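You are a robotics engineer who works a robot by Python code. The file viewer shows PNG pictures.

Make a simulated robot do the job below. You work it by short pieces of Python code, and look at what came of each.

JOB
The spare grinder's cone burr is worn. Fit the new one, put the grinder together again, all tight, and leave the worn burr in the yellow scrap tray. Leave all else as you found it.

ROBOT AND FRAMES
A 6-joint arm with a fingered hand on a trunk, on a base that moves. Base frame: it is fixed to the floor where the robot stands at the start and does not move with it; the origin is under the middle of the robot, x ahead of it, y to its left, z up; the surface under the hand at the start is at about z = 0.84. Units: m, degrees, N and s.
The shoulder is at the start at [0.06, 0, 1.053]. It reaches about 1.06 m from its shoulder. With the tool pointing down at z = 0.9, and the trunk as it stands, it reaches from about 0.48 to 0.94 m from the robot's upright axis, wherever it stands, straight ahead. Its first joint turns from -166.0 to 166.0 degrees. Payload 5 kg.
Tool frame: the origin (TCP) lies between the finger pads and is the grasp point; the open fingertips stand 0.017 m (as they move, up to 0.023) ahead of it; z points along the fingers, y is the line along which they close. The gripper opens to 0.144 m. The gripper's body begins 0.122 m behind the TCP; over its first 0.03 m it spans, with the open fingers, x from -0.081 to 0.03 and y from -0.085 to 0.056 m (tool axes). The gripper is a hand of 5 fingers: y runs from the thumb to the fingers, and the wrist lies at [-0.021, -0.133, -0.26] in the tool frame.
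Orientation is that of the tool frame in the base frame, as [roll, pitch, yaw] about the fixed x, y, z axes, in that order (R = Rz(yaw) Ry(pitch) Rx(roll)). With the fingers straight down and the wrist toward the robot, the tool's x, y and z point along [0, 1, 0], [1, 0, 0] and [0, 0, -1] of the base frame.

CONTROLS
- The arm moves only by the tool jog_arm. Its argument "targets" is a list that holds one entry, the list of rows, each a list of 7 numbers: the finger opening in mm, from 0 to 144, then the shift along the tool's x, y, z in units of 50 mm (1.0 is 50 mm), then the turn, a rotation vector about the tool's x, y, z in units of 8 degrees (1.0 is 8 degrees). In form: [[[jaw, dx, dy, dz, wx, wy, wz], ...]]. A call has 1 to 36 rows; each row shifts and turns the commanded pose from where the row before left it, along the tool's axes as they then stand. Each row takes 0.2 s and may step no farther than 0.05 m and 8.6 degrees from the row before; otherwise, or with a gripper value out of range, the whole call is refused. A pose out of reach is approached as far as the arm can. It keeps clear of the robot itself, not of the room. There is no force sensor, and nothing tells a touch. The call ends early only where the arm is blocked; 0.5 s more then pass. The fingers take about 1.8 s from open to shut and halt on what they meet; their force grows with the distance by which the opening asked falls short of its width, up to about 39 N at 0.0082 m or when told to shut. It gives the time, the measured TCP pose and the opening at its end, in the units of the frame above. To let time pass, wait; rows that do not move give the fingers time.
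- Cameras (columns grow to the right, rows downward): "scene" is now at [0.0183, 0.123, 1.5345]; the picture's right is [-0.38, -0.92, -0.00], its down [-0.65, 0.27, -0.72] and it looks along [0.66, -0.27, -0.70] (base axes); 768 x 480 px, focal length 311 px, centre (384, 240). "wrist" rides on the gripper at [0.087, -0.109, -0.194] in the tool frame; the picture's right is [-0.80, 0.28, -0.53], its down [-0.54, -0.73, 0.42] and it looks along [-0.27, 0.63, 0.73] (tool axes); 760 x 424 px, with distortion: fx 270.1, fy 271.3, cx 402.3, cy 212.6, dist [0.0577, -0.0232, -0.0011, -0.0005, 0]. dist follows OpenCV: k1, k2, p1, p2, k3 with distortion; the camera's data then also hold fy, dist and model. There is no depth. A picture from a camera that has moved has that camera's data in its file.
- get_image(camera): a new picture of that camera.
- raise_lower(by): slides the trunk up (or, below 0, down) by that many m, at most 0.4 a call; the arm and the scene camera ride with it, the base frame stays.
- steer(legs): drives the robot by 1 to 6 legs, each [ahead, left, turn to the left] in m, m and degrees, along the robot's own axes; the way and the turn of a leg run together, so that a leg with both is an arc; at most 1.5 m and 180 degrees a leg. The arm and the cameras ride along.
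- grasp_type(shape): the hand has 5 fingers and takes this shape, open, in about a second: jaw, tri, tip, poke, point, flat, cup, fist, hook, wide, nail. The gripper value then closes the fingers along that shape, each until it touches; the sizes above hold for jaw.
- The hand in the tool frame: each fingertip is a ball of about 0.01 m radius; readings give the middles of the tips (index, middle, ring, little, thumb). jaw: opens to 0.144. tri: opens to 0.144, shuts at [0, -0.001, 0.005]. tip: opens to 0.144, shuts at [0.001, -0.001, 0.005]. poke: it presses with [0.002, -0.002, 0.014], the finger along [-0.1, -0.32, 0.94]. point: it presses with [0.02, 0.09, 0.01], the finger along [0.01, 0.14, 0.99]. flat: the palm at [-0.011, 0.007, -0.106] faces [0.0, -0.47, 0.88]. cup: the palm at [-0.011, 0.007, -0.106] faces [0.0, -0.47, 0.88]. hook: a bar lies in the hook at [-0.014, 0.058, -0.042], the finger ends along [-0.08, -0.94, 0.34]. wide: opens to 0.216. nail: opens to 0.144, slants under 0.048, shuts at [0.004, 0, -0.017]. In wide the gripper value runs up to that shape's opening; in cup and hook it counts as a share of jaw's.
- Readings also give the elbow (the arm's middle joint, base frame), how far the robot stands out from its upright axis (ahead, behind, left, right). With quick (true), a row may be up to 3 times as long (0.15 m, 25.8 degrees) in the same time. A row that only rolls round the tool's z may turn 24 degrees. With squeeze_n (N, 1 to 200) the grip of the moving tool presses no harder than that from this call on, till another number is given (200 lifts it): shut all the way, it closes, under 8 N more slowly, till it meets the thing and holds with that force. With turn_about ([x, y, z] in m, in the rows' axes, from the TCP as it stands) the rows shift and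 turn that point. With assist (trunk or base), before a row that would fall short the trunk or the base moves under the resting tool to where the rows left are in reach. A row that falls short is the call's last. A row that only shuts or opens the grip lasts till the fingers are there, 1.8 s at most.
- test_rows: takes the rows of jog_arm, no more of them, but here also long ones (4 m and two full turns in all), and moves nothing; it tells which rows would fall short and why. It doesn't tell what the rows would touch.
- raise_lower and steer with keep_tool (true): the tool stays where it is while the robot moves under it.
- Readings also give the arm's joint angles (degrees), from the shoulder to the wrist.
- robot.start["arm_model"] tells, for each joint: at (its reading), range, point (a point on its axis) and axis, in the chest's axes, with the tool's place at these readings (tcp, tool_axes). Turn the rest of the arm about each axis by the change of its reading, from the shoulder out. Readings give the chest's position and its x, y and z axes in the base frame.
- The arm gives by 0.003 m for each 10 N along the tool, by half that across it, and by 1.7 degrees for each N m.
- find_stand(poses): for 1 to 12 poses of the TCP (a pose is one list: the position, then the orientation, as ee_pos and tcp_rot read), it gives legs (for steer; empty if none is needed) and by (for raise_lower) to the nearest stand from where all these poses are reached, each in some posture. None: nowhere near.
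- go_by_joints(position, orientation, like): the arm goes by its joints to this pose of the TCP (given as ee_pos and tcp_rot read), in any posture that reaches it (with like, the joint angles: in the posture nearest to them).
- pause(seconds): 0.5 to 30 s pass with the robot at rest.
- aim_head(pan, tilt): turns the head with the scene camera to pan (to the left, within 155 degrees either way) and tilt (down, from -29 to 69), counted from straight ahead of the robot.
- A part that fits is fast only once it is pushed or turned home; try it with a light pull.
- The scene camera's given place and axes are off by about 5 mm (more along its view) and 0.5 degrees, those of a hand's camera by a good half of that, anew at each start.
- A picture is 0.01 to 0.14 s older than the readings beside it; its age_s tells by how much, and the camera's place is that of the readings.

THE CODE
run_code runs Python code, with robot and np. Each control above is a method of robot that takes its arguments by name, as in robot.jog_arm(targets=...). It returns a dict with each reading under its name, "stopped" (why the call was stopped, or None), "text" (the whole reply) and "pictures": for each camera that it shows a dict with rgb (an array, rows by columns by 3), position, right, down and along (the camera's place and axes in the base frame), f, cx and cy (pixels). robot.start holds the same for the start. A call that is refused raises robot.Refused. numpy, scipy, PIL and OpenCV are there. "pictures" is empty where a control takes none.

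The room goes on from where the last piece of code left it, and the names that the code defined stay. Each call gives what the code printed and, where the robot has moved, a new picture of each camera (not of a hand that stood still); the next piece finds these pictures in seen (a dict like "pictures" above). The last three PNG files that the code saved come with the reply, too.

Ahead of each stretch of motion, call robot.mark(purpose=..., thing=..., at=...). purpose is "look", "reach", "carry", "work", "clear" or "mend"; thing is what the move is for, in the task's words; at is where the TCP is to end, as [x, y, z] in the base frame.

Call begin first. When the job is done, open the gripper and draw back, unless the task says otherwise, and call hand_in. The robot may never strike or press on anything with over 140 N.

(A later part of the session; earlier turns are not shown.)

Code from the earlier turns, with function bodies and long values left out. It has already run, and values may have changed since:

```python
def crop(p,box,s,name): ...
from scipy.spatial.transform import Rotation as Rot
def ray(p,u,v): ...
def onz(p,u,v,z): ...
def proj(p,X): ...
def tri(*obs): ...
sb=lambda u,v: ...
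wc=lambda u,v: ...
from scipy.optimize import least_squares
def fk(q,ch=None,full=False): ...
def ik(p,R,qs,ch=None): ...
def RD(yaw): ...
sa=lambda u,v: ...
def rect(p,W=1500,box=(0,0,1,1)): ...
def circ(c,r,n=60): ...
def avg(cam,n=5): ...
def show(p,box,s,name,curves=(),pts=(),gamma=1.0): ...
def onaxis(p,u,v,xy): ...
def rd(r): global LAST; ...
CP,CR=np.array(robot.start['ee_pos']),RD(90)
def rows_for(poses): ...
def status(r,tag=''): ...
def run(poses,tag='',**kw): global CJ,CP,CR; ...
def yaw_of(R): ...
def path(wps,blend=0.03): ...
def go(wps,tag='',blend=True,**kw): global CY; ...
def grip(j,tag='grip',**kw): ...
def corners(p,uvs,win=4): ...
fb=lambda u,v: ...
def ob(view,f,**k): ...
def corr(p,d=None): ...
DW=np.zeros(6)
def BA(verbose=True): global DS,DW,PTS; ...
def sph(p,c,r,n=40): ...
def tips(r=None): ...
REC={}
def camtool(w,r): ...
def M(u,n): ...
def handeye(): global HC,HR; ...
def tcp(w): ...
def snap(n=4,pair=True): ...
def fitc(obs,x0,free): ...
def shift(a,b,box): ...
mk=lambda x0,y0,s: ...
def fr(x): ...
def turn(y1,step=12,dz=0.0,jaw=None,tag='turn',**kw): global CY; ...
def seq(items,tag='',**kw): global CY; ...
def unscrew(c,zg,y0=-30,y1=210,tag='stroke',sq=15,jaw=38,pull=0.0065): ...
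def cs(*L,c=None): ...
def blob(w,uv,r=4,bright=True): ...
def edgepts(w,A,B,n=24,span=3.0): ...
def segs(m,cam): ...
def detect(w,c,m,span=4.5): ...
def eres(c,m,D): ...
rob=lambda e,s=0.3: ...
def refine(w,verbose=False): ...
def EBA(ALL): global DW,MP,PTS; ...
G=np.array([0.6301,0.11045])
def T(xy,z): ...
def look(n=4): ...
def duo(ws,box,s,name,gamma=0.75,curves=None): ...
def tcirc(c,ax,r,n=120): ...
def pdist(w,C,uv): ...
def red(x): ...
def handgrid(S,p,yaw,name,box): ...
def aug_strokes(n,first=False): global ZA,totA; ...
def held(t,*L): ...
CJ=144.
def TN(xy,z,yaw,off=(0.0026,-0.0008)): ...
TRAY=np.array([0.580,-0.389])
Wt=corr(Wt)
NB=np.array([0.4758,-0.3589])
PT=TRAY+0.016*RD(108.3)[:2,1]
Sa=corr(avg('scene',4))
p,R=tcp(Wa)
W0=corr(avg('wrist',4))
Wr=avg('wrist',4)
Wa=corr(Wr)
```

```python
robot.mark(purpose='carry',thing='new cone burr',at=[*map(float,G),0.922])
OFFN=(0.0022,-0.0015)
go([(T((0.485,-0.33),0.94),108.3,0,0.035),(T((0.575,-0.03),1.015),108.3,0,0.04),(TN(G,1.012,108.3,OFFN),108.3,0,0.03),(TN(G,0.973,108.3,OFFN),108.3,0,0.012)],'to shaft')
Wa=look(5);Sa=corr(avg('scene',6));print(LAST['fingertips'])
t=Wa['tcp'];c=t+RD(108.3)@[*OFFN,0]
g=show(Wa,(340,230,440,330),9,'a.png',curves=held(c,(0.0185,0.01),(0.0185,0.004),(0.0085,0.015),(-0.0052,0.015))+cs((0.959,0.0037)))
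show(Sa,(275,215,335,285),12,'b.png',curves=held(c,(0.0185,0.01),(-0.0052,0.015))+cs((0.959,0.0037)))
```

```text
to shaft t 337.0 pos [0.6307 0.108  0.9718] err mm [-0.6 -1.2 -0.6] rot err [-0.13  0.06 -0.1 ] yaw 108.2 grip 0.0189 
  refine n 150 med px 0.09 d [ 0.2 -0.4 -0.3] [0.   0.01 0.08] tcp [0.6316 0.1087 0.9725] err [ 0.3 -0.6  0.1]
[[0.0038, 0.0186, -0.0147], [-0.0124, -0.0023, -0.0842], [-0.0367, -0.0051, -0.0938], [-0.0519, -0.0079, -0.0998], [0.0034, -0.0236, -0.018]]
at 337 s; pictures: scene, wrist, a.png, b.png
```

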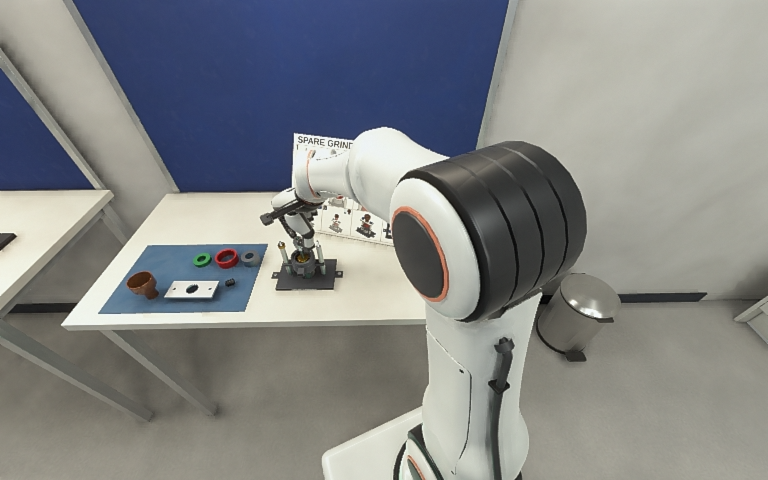

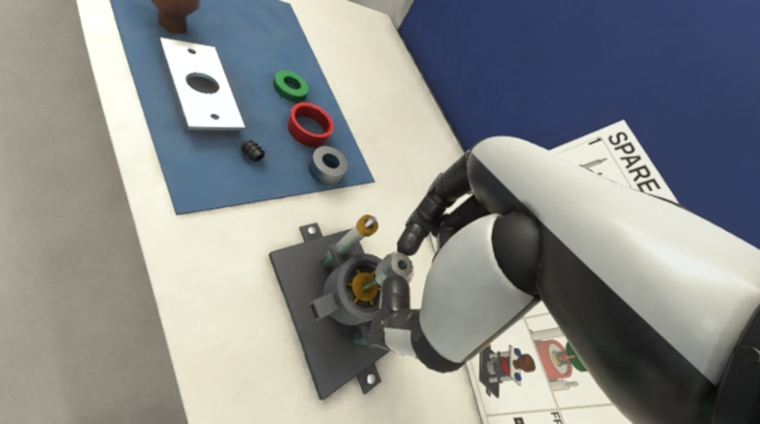

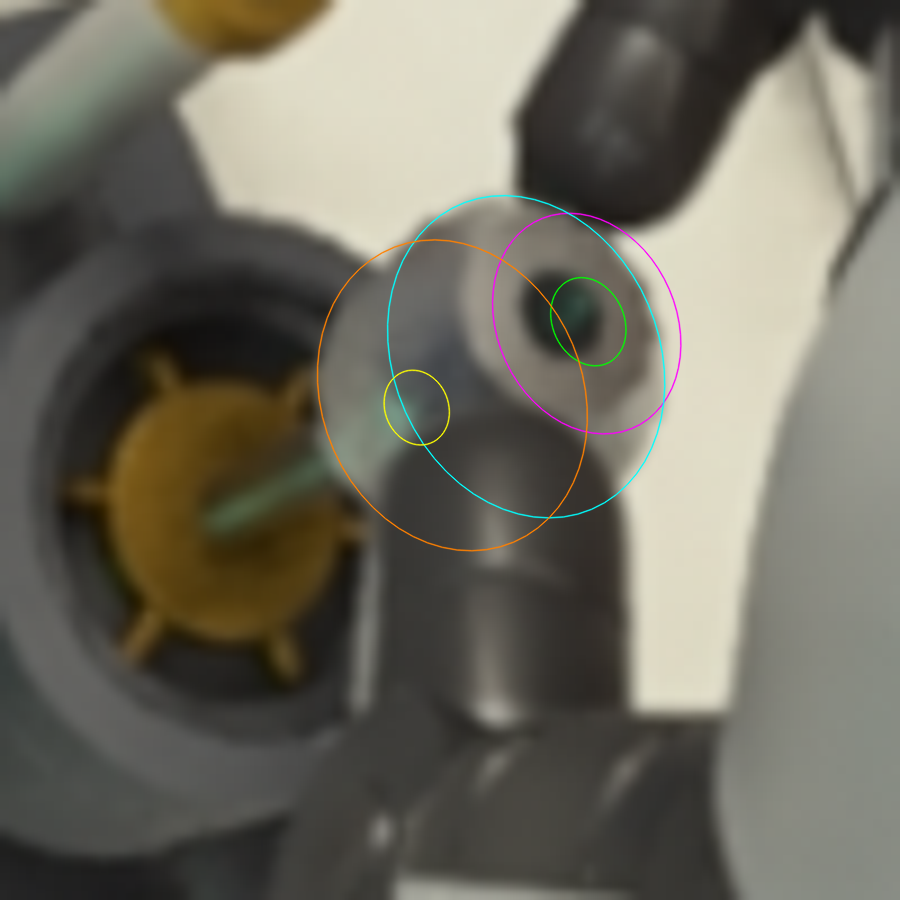

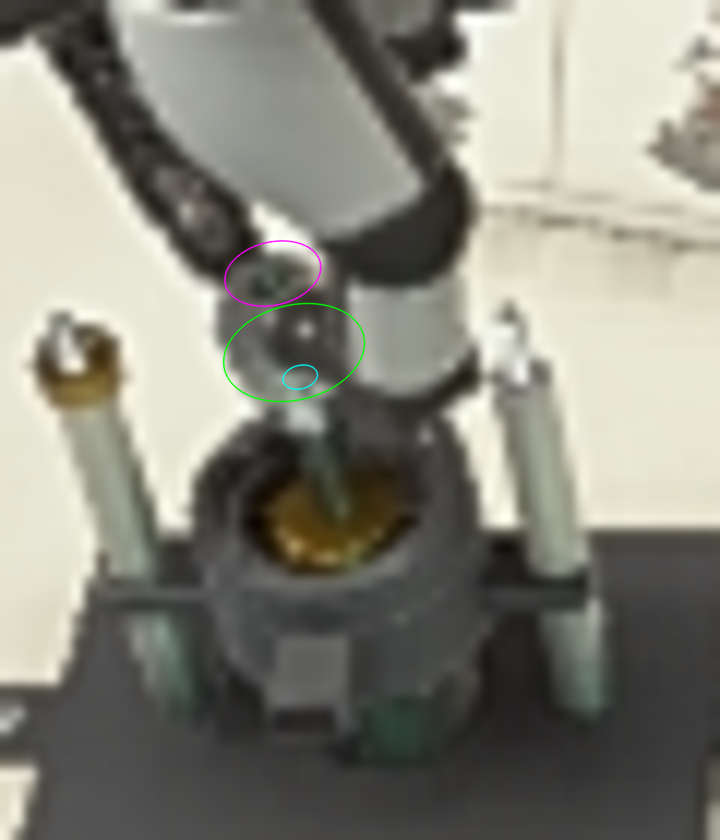

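```python
Wb=look(12);Sb=corr(avg('scene',16))
def big(w,box,s,name,lo=0,hi=255,curves=(),pts=()):
    w2=dict(w);w2['rgb']=np.clip((w['rgb'].astype(float)-lo)*255/(hi-lo),0,255).astype(np.uint8);return show(w2,box,s,name,curves=curves,pts=pts)
g=big(Wb,(366,242,422,298),16,'a.png',20,200)
h=big(Sb,(286,228,314,260),28,'b.png',30,220)
g0=big(W0,(366,242,422,298),16,'c.png',60,200)
```

```text
refine n 148 med px 0.09 d [ 0.1 -0.4 -0.2] [0.01 0.01 0.08] tcp [0.6316 0.1087 0.9725] err [ 0.3 -0.5  0.1]
at 337 s; pictures: a.png, b.png, c.png
```

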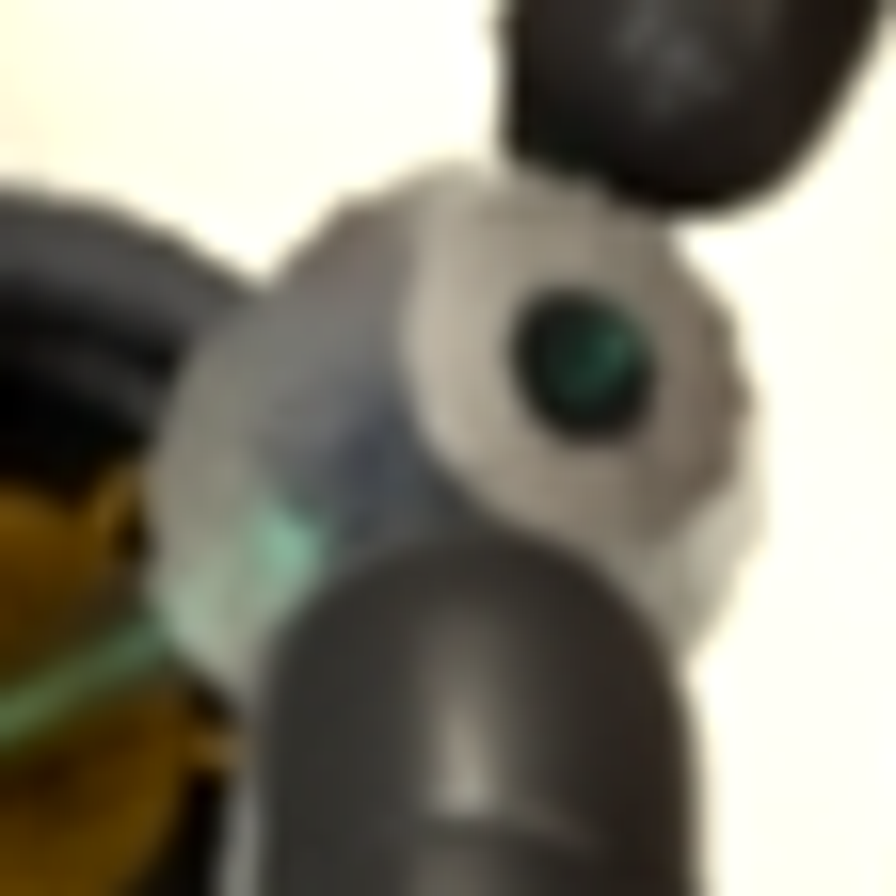

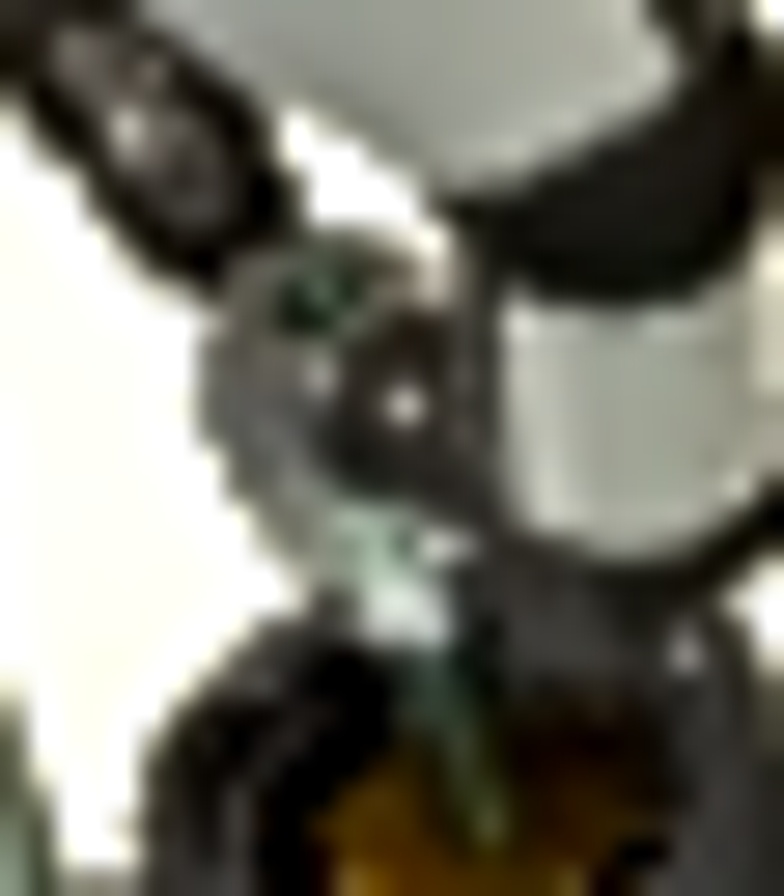

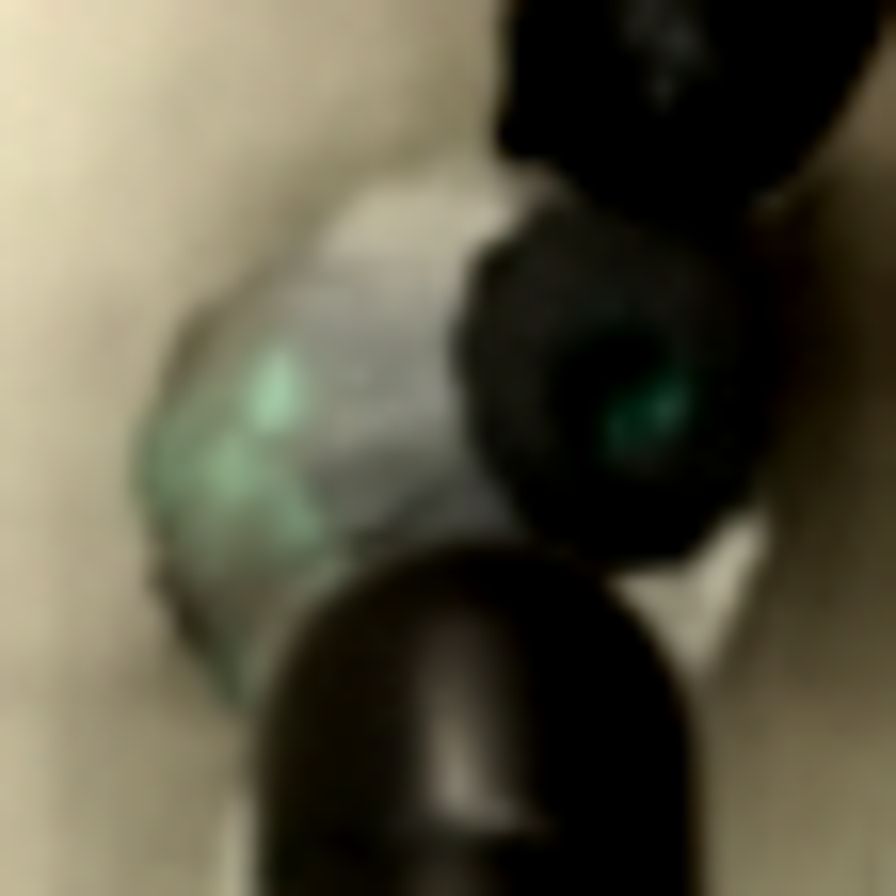

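```python
def toolcam(w):
    """view expressed in the tool frame (from mount calibration)"""
    q=dict(w);M=HR;q['position']=HC+M@DW[:3];M=M@Rot.from_rotvec(DW[3:6]).as_matrix();q['right'],q['down'],q['along']=M.T;return q
print(HC,DW)
TC=toolcam(Wb)
def atz(u,v,z): return onz(TC,u,v,z)
for z in (-0.0175,-0.0183,-0.019,-0.020): print(z,'W0 top',atz(*g0(622,390),z),'worn',atz(404.8,264.4,z))
# model fit in tool frame
def ring(x,h,r,n=90):
    a=np.linspace(0,2*np.pi,n);P=np.c_[r*np.cos(a),r*np.sin(a),-h*np.ones(n)]
    return Rot.from_rotvec([x[3],x[4],0]).apply(P)+x[:3]
def dist(uv,P):
    q=proj(TC,P);d=np.linalg.norm(q-uv,axis=1);i=d.argmin();j=(i+1)%len(q) if i<len(q)-1 else i-1
    t=q[j]-q[i];t/=np.linalg.norm(t)+1e-9;return np.cross(t,uv-q[i])
def fitburr(g,top,base,sh,topedge,x0):
    def f(x):
        o=list(2*(proj(TC,ring(x,0.024,0)[:1])[0]-g(*top)))
        o+=[dist(np.array(g(*p)),ring(x,0,0.015,360)) for p in base]
        o+=[dist(np.array(g(*p)),ring(x,0.014,0.015,360)) for p in sh]
        o+=[dist(np.array(g(*p)),ring(x,0.024,0.01,360)) for p in topedge]
        o+=[(x[1]+0.002)/0.001,x[3]/0.05]
        return o
    r=least_squares(f,x0,x_scale=[1e-3]*3+[.02]*2);print((r.x[:3]*1e3).round(2),np.degrees(r.x[3:]).round(1),np.round(r.fun,1));return r.x
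x0=np.array([0.003,-0.002,0.005,0,0])
xa=fitburr(g0,(622,390),[(135,480),(185,330),(165,610),(235,705)],[(740,600),(700,680),(430,168),(340,210)],[(452,350),(480,255),(500,500),(690,560),(760,500)],x0)
xb=fitburr(g,(582,367),[(150,490),(200,350),(160,620),(235,705)],[(765,510),(720,635),(450,165),(345,205)],[(405,330),(430,220),(445,470),(750,410),(730,305),(680,535)],x0)
big(dict(TC,rgb=Wb['rgb']),(366,242,422,298),14,'a.png',20,200,curves=[ring(xb,0.024,0.01),ring(xb,0.024,0.004),ring(xb,0.014,0.015),ring(xb,0,0.015)])
big(dict(TC,rgb=W0['rgb']),(366,242,422,298),14,'b.png',20,200,curves=[ring(xa,0.024,0.01),ring(xa,0.024,0.004),ring(xa,0.014,0.015),ring(xa,0,0.015)])
```

```text
[ 0.087  -0.1091 -0.1932] [ 0.0025 -0.0002 -0.0001  0.      0.0011  0.0012]
-0.0175 W0 top [ 0.002  -0.0018 -0.0175] worn [ 0.0021 -0.0004 -0.0175]
-0.0183 W0 top [ 0.0024 -0.0022 -0.0183] worn [ 0.0025 -0.0009 -0.0183]
-0.019 W0 top [ 0.0027 -0.0027 -0.019 ] worn [ 0.0028 -0.0013 -0.019 ]
-0.02 W0 top [ 0.0032 -0.0033 -0.02  ] worn [ 0.0033 -0.0019 -0.02  ]
[  75.06  -71.33 -129.99] [-44.3   0. ] [-130.2  146.8    4.     8.8   -3.7  -11.   -10.6  -10.6   15.3   20.6
   -1.2   -3.9   -4.   -16.2  -20.2  -69.3  -15.5]
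[  76.11  -72.26 -133.1 ] [-42.9  -1.6] [-129.7  145.1    2.7    7.3   -4.3  -11.3   -9.2  -10.    15.9   21.9
    3.6    1.7    0.3  -18.2  -16.7  -14.9  -70.3  -15. ]
at 337 s; pictures: a.png, b.png
```

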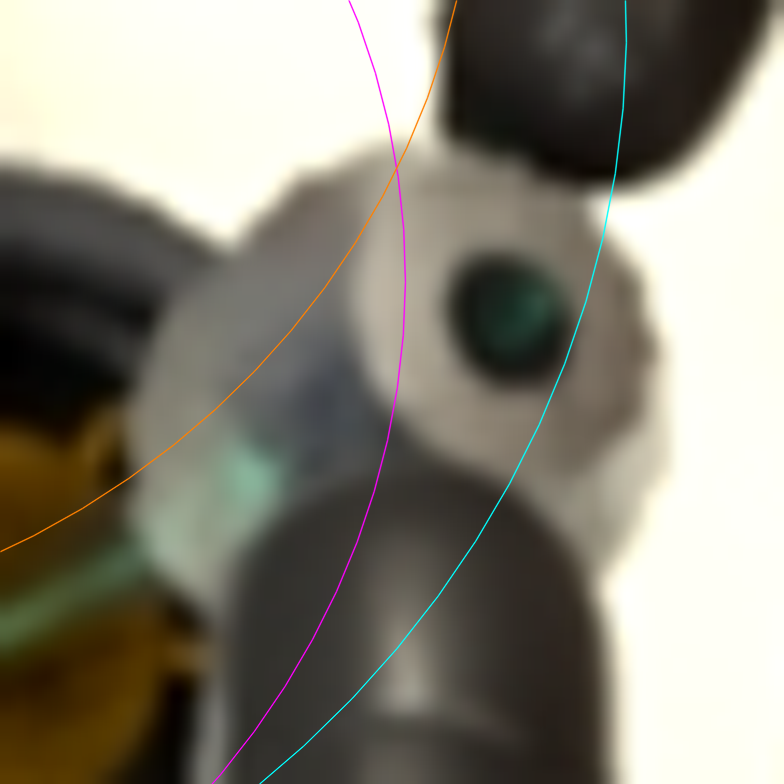

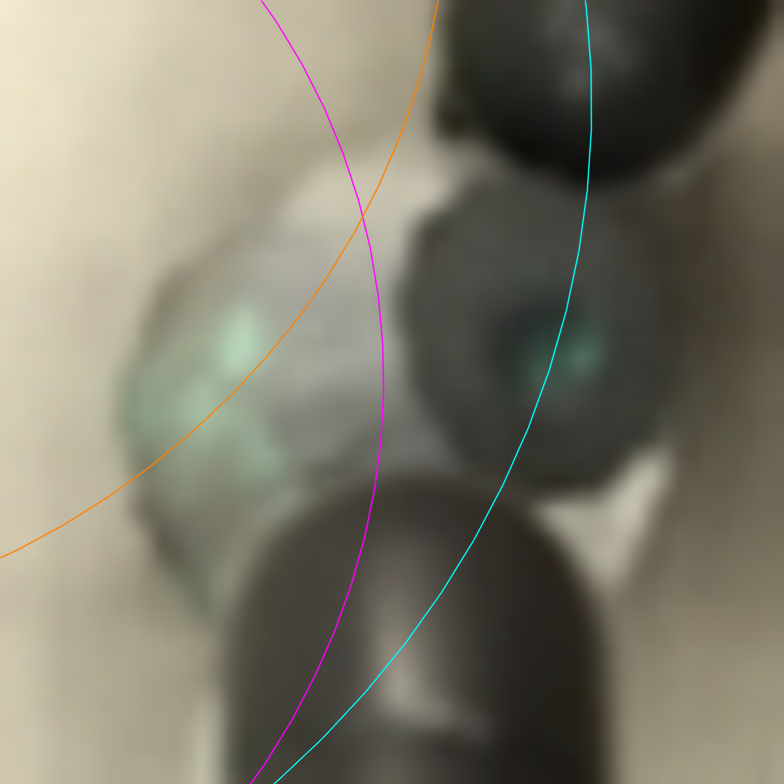

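```python
def fitburr(g,top,base,sh,topedge,x0):
    def f(x):
        o=list(2*(np.reshape(proj(TC,ring(x,0.024,0,3)),(-1,2))[0]-np.array(g(*top))))
        o+=[dist(np.array(g(*p)),ring(x,0,0.015,360)) for p in base]
        o+=[dist(np.array(g(*p)),ring(x,0.014,0.015,360)) for p in sh]
        o+=[dist(np.array(g(*p)),ring(x,0.024,0.01,360)) for p in topedge]
        o+=[(x[1]+0.002)/0.0003,x[3]/0.05]
        return o
    r=least_squares(f,x0,x_scale=[1e-3]*3+[.02]*2);print((r.x[:3]*1e3).round(2),np.degrees(r.x[3:]).round(1),np.round(r.fun,1));return r.x
xa=fitburr(g0,(622,390),[(135,480),(185,330),(165,610),(235,705)],[(740,600),(700,680),(430,168),(340,210)],[(452,350),(480,255),(500,500),(690,560),(760,500)],x0)
xb=fitburr(g,(582,367),[(150,490),(200,350),(160,620),(235,705)],[(765,510),(720,635),(450,165),(345,205)],[(405,330),(430,220),(445,470),(750,410),(730,305),(680,535)],x0)
big(dict(TC,rgb=Wb['rgb']),(366,242,422,298),14,'a.png',20,200,curves=[ring(xb,0.024,0.01),ring(xb,0.024,0.004),ring(xb,0.014,0.015),ring(xb,0,0.015)])
big(dict(TC,rgb=W0['rgb']),(366,242,422,298),14,'b.png',20,200,curves=[ring(xa,0.024,0.01),ring(xa,0.024,0.004),ring(xa,0.014,0.015),ring(xa,0,0.015)])
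print(list(REC['worn'].keys()))
for k,v in REC['worn'].items():
    if isinstance(v,dict) and 'tcp' in v: print(k,v['tcp'],v['cp'])
```

```text
[ 2.14 -1.97  5.9 ] [ 0.2 -0.7] [-0.1 -0.6 -0.2 -0.   0.1  0.6  0.  -0.5  0.  -0.2  0.2  0.2  0.   1.1
  0.7  0.1  0.1]
[ 0.5  -1.97  6.28] [ 0.7 -9.8] [-0.2 -0.3  0.3  0.1 -0.5  0.7 -0.  -0.  -0.3  0.3  0.6 -0.6  0.2  0.6
  0.4  0.4  0.1  0.2]
['cp', 'W', 'Wopen', 'Wup']
W [0.6314 0.1078 0.9167] [0.6308 0.1086 0.9144]
Wopen [0.6315 0.1078 0.9168] [0.6308 0.1086 0.9136]
Wup [0.631  0.1088 0.9997] [0.6308 0.1086 0.9974]
at 337 s; pictures: a.png, b.png
```

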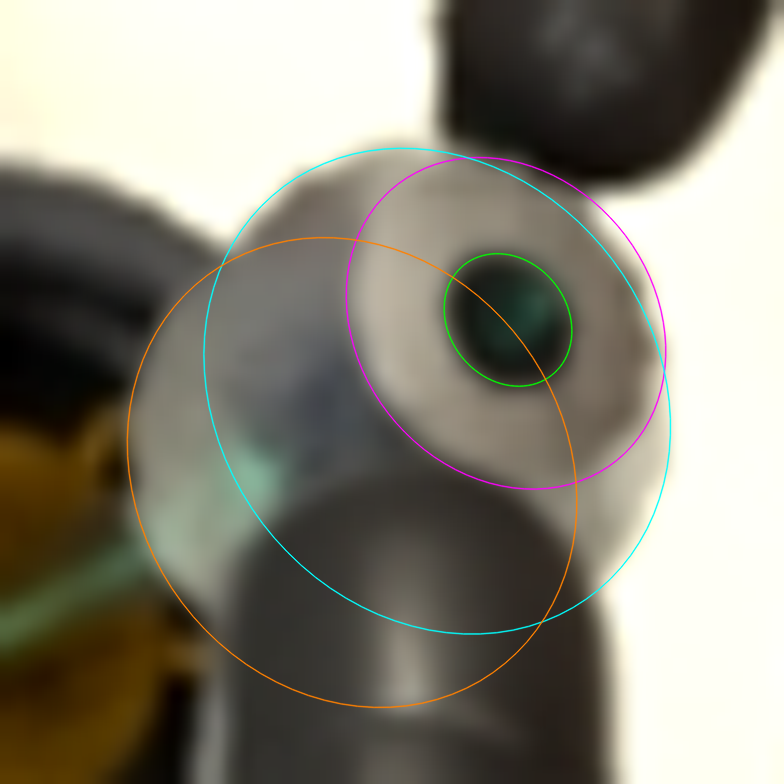

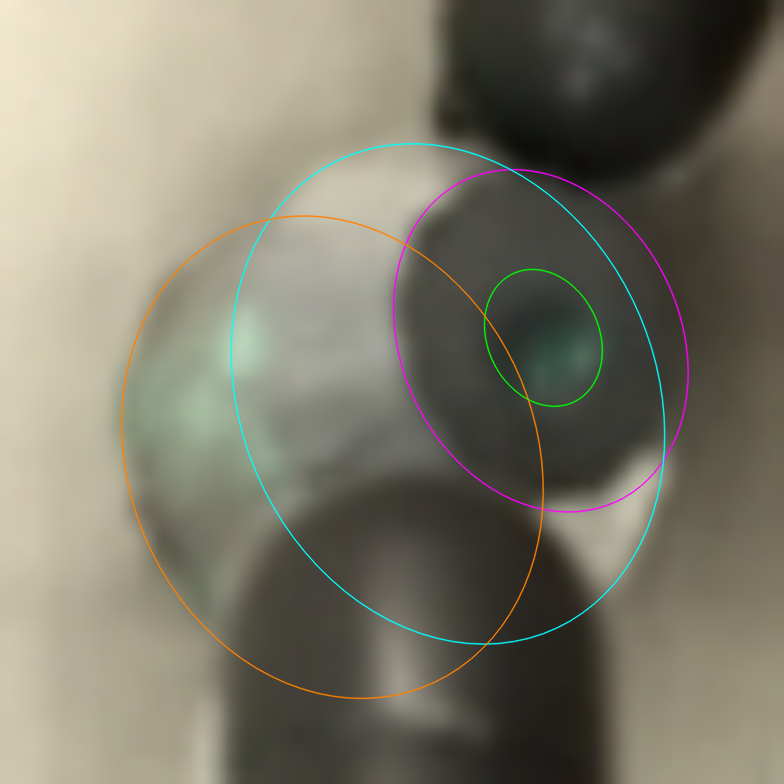

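```python
def Rt(yaw,ty=0,tx=0): return RD(yaw)@Rot.from_rotvec(np.radians([tx,ty,0])).as_matrix()
def interp(p1,R1,j1,n,p0=None,R0=None,j0=None,about=(0,0,0)):
    p0=CP if p0 is None else p0;R0=CR if R0 is None else R0;j0=CJ if j0 is None else j0
    a=np.array(about,float);rv=Rot.from_matrix(R0.T@R1).as_rotvec();a0=p0+R0@a;a1=p1+R1@a;out=[]
    for i in range(1,n+1):
        s=i/n;R=R0@Rot.from_rotvec(rv*s).as_matrix();out.append((a0+(a1-a0)*s-R@a,R,j0+(j1-j0)*s))
    return out
E=Wb['tcp']-Wb['cp'];bc=xb[:3].copy();Rn=Rt(108.3,10)
run(interp(np.r_[G,0.9625]-Rn@bc-E,Rn,0,2,about=bc),'level')
Wb=look(10);g=big(Wb,(366,242,422,298),16,'a.png',20,200)
Rw=tcp(Wb['raw'])[1];print('bottom',Wb['tcp']+Rw@bc,G)
Sb=corr(avg('scene',12));h=big(Sb,(286,228,314,260),28,'b.png',30,220)
```

```text
level t 337.8 pos [0.6318 0.1075 0.969 ] err mm [-0.4 -2.6  0.5] rot err [-0.06 -0.12  0.08] yaw 108.4 grip 0.0189 
  refine n 171 med px 0.16 d [ 0.6 -0.7  0.2] [-0.04 -0.05 -0.04] tcp [0.6326 0.1085 0.9694] err [ 0.4 -1.6  0.9]
bottom [0.6303 0.1094 0.9633] [0.6301 0.1105]
at 338 s; pictures: scene, wrist, a.png, b.png
```

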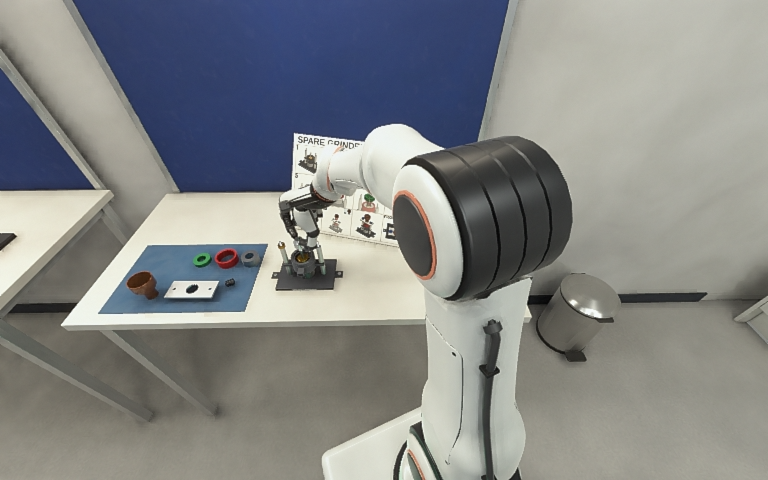

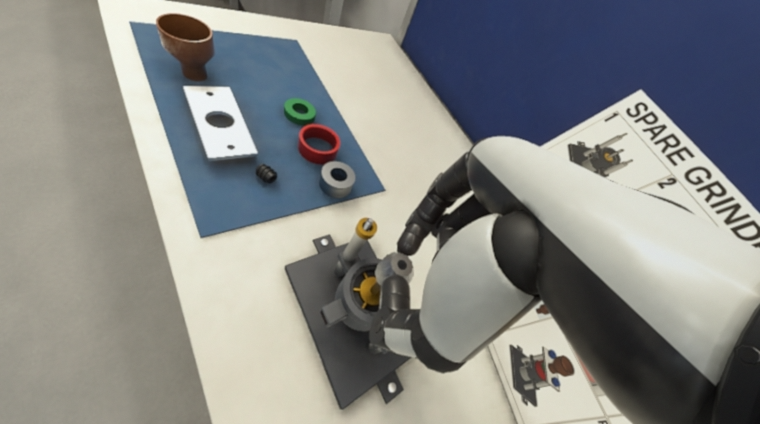

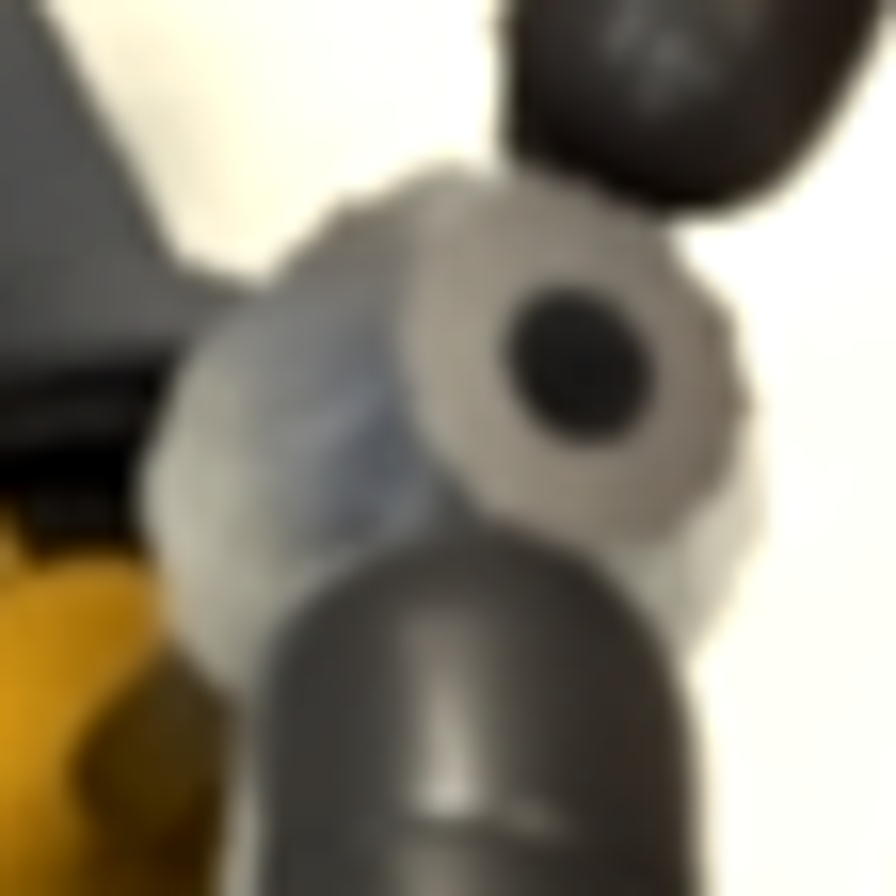

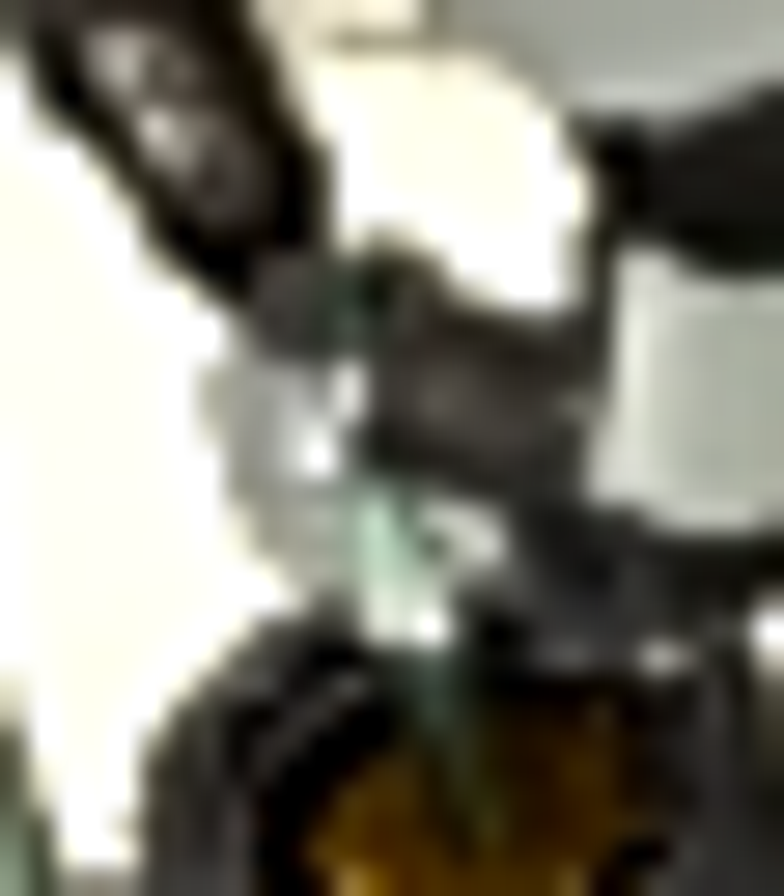

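```python
def bot(w,b): return w['tcp']+tcp(w['raw'])[1]@b
d=np.r_[G,0.9605]-bot(Wb,bc)
run([(CP+d,CR,0)],'adj')
Wb=look(8);print('bottom',bot(Wb,bc)-np.r_[G,0])
```

```text
adj t 338.3 pos [0.6326 0.1092 0.9654] err mm [ 0.5 -2.  -0.3] rot err [-0.09 -0.03  0.  ] yaw 108.3 grip 0.0189 
  refine n 170 med px 0.17 d [ 0.  -0.6 -0.4] [-0.11 -0.1  -0.04] tcp [0.6327 0.1104 0.9659] err [ 0.6 -0.8  0.2]
bottom [0.0002 0.0008 0.9598]
at 338 s; pictures: scene, wrist
```

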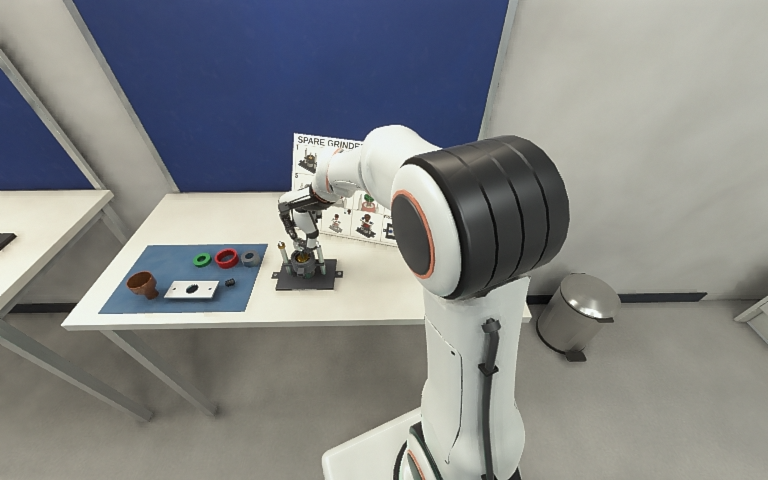

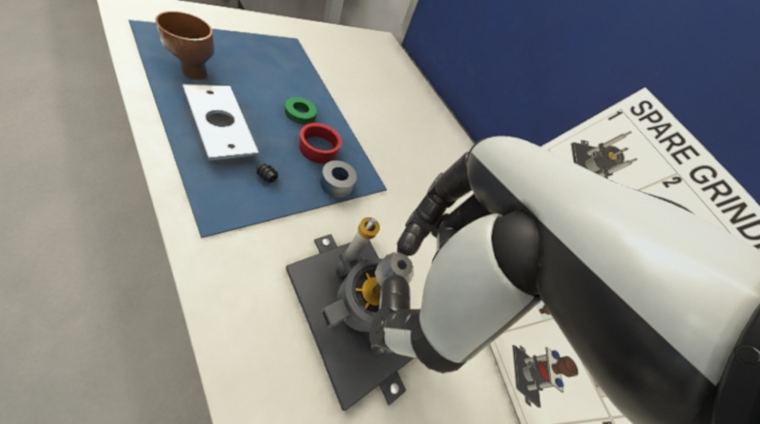

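```python
p=CP+[-0.0002,-0.0007,0]
run([(p+[0,0,-0.0005],CR,0),(p+[0,0,-0.0025],CR,0),(p+[0,0,-0.005],CR,0)],'enter')
Wc=look(8);print('bottom',bot(Wc,bc)-np.r_[G,0])
duo([Wb,Wc],(366,242,422,298),12,'a.png')
```

```text
enter t 339.2 pos [0.6313 0.108  0.9602] err mm [-0.6 -2.5 -0.5] rot err [-0.09 -0.03  0.  ] yaw 108.3 grip 0.0189 
  refine n 176 med px 0.16 d [ 0.  -0.4 -0.3] [-0.01 -0.13  0.03] tcp [0.6318 0.1095 0.9605] err [-0.1 -1.  -0.2]
bottom [-0.0007 -0.0001  0.9544]
at 339 s; pictures: scene, wrist, a.png
```

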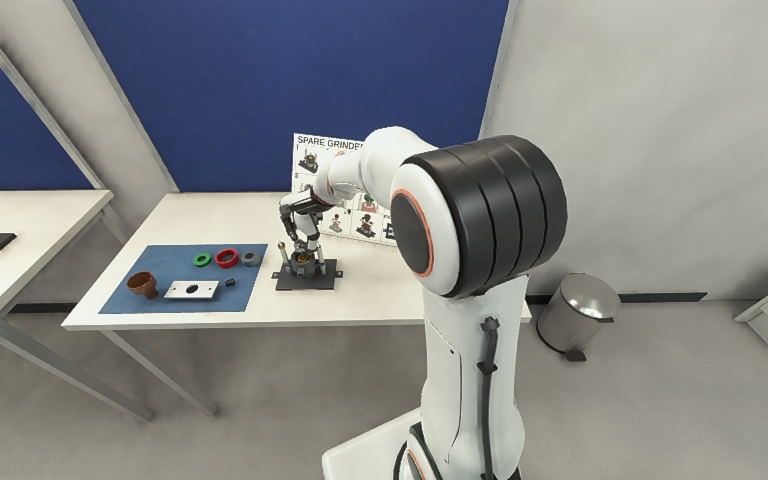

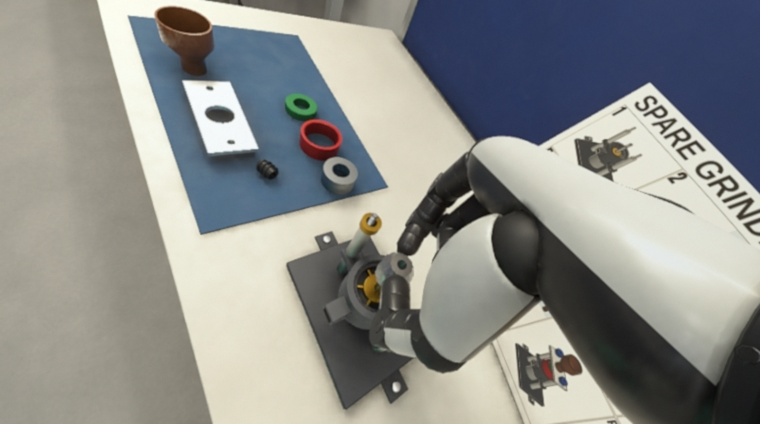

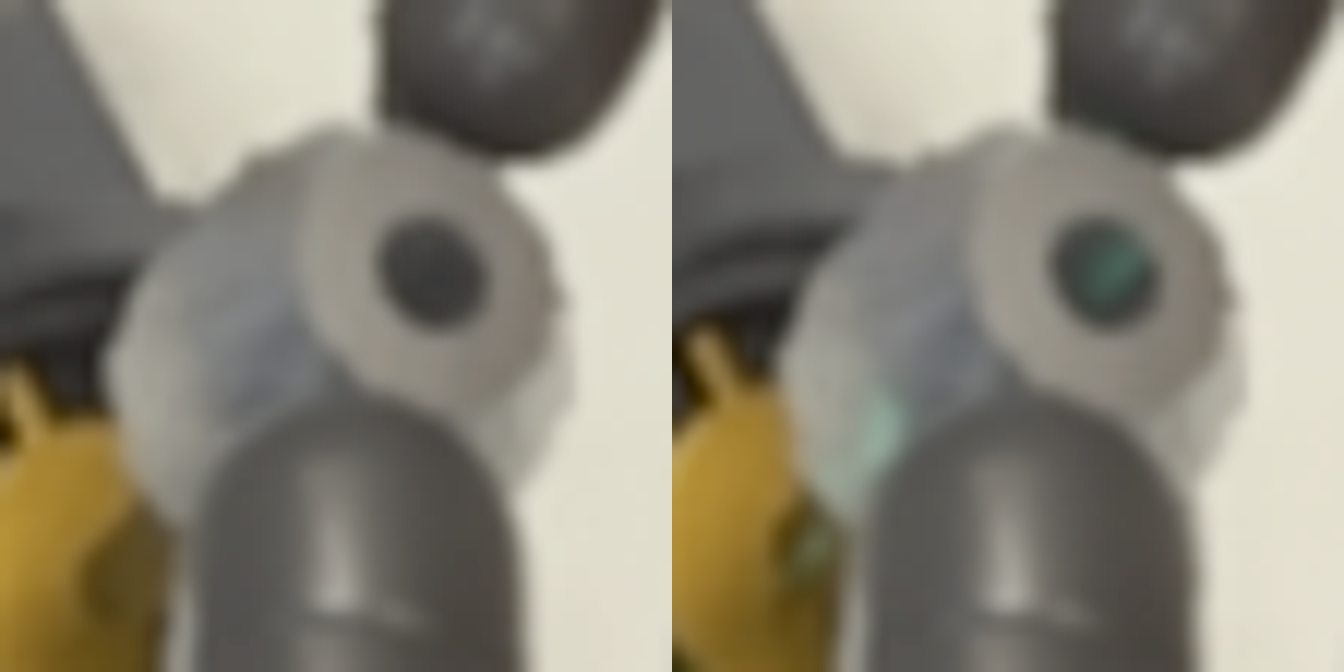

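```python
pv=np.array([0.0022,-0.002,-0.004]);E=np.array([0.0003,-0.0008,0.0])
R1=RD(108.3)
p1=np.r_[G,0.944+0.0103]-CR@pv-E
p2=np.r_[G,0.922+0.0103]-R1@pv-E
L=interp(p1,CR,0,2);L+=interp(p2,R1,0,4,p0=p1,R0=CR,j0=0,about=pv)
run(L,'slide');CY=108.3
Wc=look(6);print(Wc['tcp'])
g=show(Wc,(345,230,435,320),10,'a.png',curves=cs((0.946,0.01),(0.922,0.015),(0.959,0.0035)))
```

```text
slide t 340.7 pos [0.6314 0.1079 0.9287] err mm [-1.  -1.9  0.4] rot err [ 0.16  0.16 -0.1 ] yaw 108.2 grip 0.019 
  refine n 139 med px 0.12 d [ 0.1 -0.6  1. ] [ 0.   -0.17 -0.02] tcp [0.6321 0.1089 0.9286] err [-0.3 -0.9  0.3]
[0.6321 0.1089 0.9286]
at 341 s; pictures: scene, wrist, a.png
```

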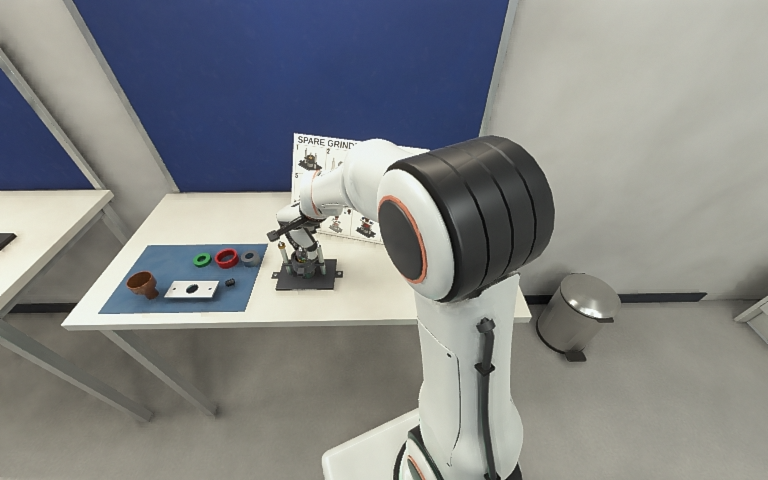

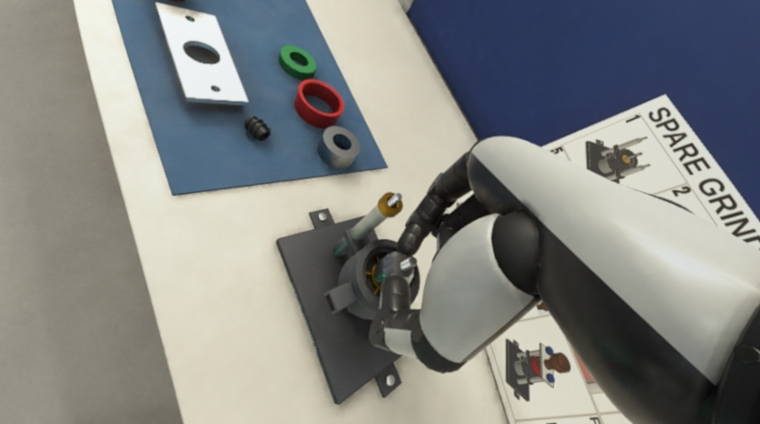

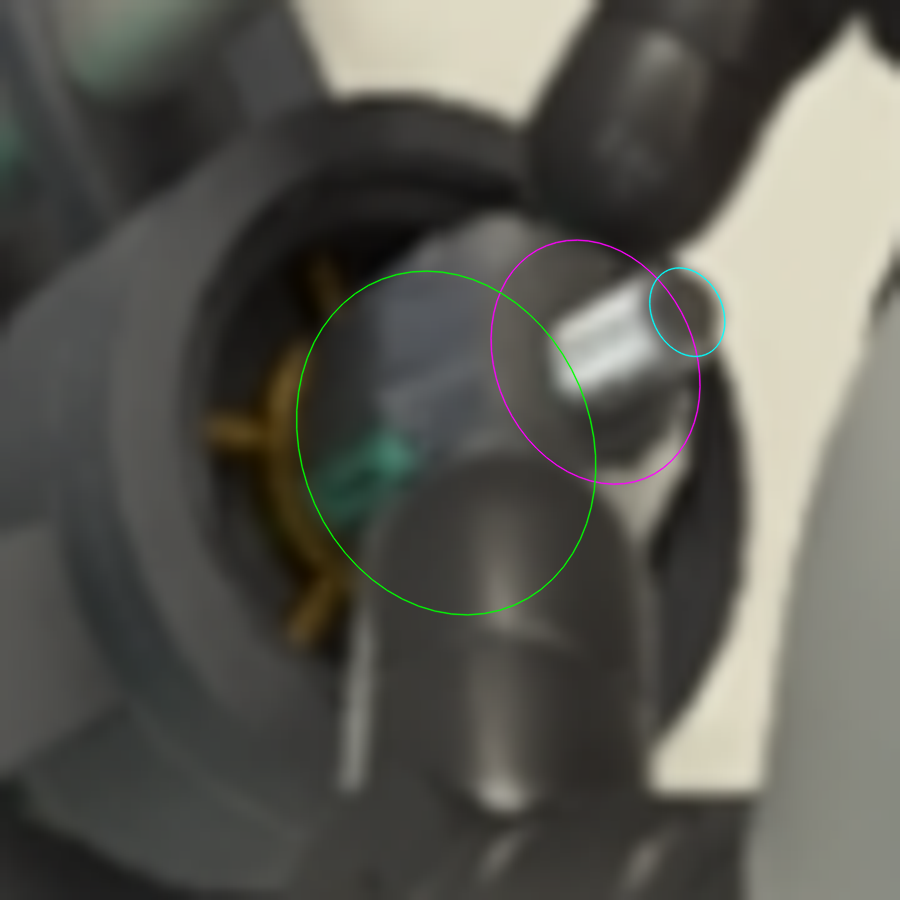

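```python
robot.mark(purpose='work',thing='new cone burr',at=[*map(float,G),0.922])
p=CP.copy();p[2]=0.9212
seq([('to',p,3)],'seat')
Wd=look(5)
robot.mark(purpose='clear',thing='new cone burr',at=[*map(float,G),1.0])
seq([('jaw',33),('to',p+[0,0,0.012]),('to',p+[0,0,0.04]),('to',p+[0,0,0.08])],'rel')
We=look(6)
show(Wd,(345,230,435,320),9,'a.png',curves=cs((0.941,0.01),(0.917,0.015),(0.959,0.0035)))
uv=proj(We,np.r_[G,0.935]);show(We,(uv[0]-35,uv[1]-35,uv[0]+35,uv[1]+35),12,'b.png',curves=cs((0.941,0.01),(0.917,0.015),(0.959,0.0035)))
print({k:(v if not isinstance(v,dict) else (v.get('tcp'),v.get('cp'),v.get('cy_'),v.get('tips'))) for k,v in REC['spacer'].items()})
```

```text
seat t 341.5 pos [0.6313 0.1069 0.9232] err mm [-1.1 -2.9  2. ] rot err [ 0.28  0.09 -0.1 ] yaw 108.2 grip 0.0192 
  refine n 134 med px 0.11 d [ 0.5 -0.4 -1. ] [ 0.02 -0.09 -0.07] tcp [0.6324 0.1086 0.9232] err [-0.  -1.2  2. ]
rel t 343.6 pos [0.6325 0.1067 1.0013] err mm [ 0.1 -3.1  0.1] rot err [ 0.09  0.03 -0.1 ] yaw 108.2 grip 0.034 
  refine n 154 med px 0.16 d [ 0.8 -0.4 -0.6] [ 0.01 -0.02  0.02] tcp [0.6313 0.108  1.0017] err [-1.1 -1.8  0.5]
{'cp': array([0.6292, 0.1109, 0.9506]), 'W': (array([0.6295, 0.1101, 0.9513]), array([0.6292, 0.1109, 0.9506]), np.float64(68.3), [[0.0013, 0.0172, 0.0059], [-0.0124, -0.0048, -0.0751], [-0.0353, -0.0095, -0.0858], [-0.0507, -0.0109, -0.0947], [-0.0004, -0.0184, 0.0041]]), 'Wopen': (array([0.6295, 0.1102, 0.9509]), array([0.6292, 0.1109, 0.9506]), np.float64(68.3), [[-0.0001, 0.0262, 0.0059], [-0.0119, -0.0067, -0.0669], [-0.035, -0.0106, -0.0786], [-0.0508, -0.0115, -0.0878], [-0.0006, -0.0266, 0.0043]]), 'Wup': (array([0.6461, 0.1553, 0.9973]), array([0.6463, 0.1552, 0.9974]), np.float64(68.29999999999998), [[0.0011, 0.0174, 0.005], [-0.0121, -0.0023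, -0.0834], [-0.0356, -0.0065, -0.0921], [-0.0528, -0.0072, -0.0996], [0.0025, -0.0182, 0.0042]]), 'place': array([0.6476, 0.1535, 0.9695]), 'pyaw': 68.3, 'Wplace': (array([0.6485, 0.1531, 0.9706]), array([0.6476, 0.1535, 0.969 ]), np.float64(68.29999999999998), [[0.0011, 0.0151, 0.0064], [-0.0121, -0.0023, -0.0834], [-0.0356, -0.0065, -0.0921], [-0.0528, -0.0072, -0.0996], [0.0025, -0.0182, 0.0042]]), 'Wrel': (array([0.6484, 0.1533, 0.9706]), array([0.6476, 0.1535, 0.9695]), np.float64(68.29999999999998), [[0.0008, 0.0258, 0.0059], [-0.0127, -0.0054, -0.0681], [-0.035, -0.0109, -0.0794], [-0.0516, -0.0117, -0.0875], [-0.0003, -0.0269, 0.0036]])}
at 344 s; pictures: scene, wrist, a.png, b.png
```

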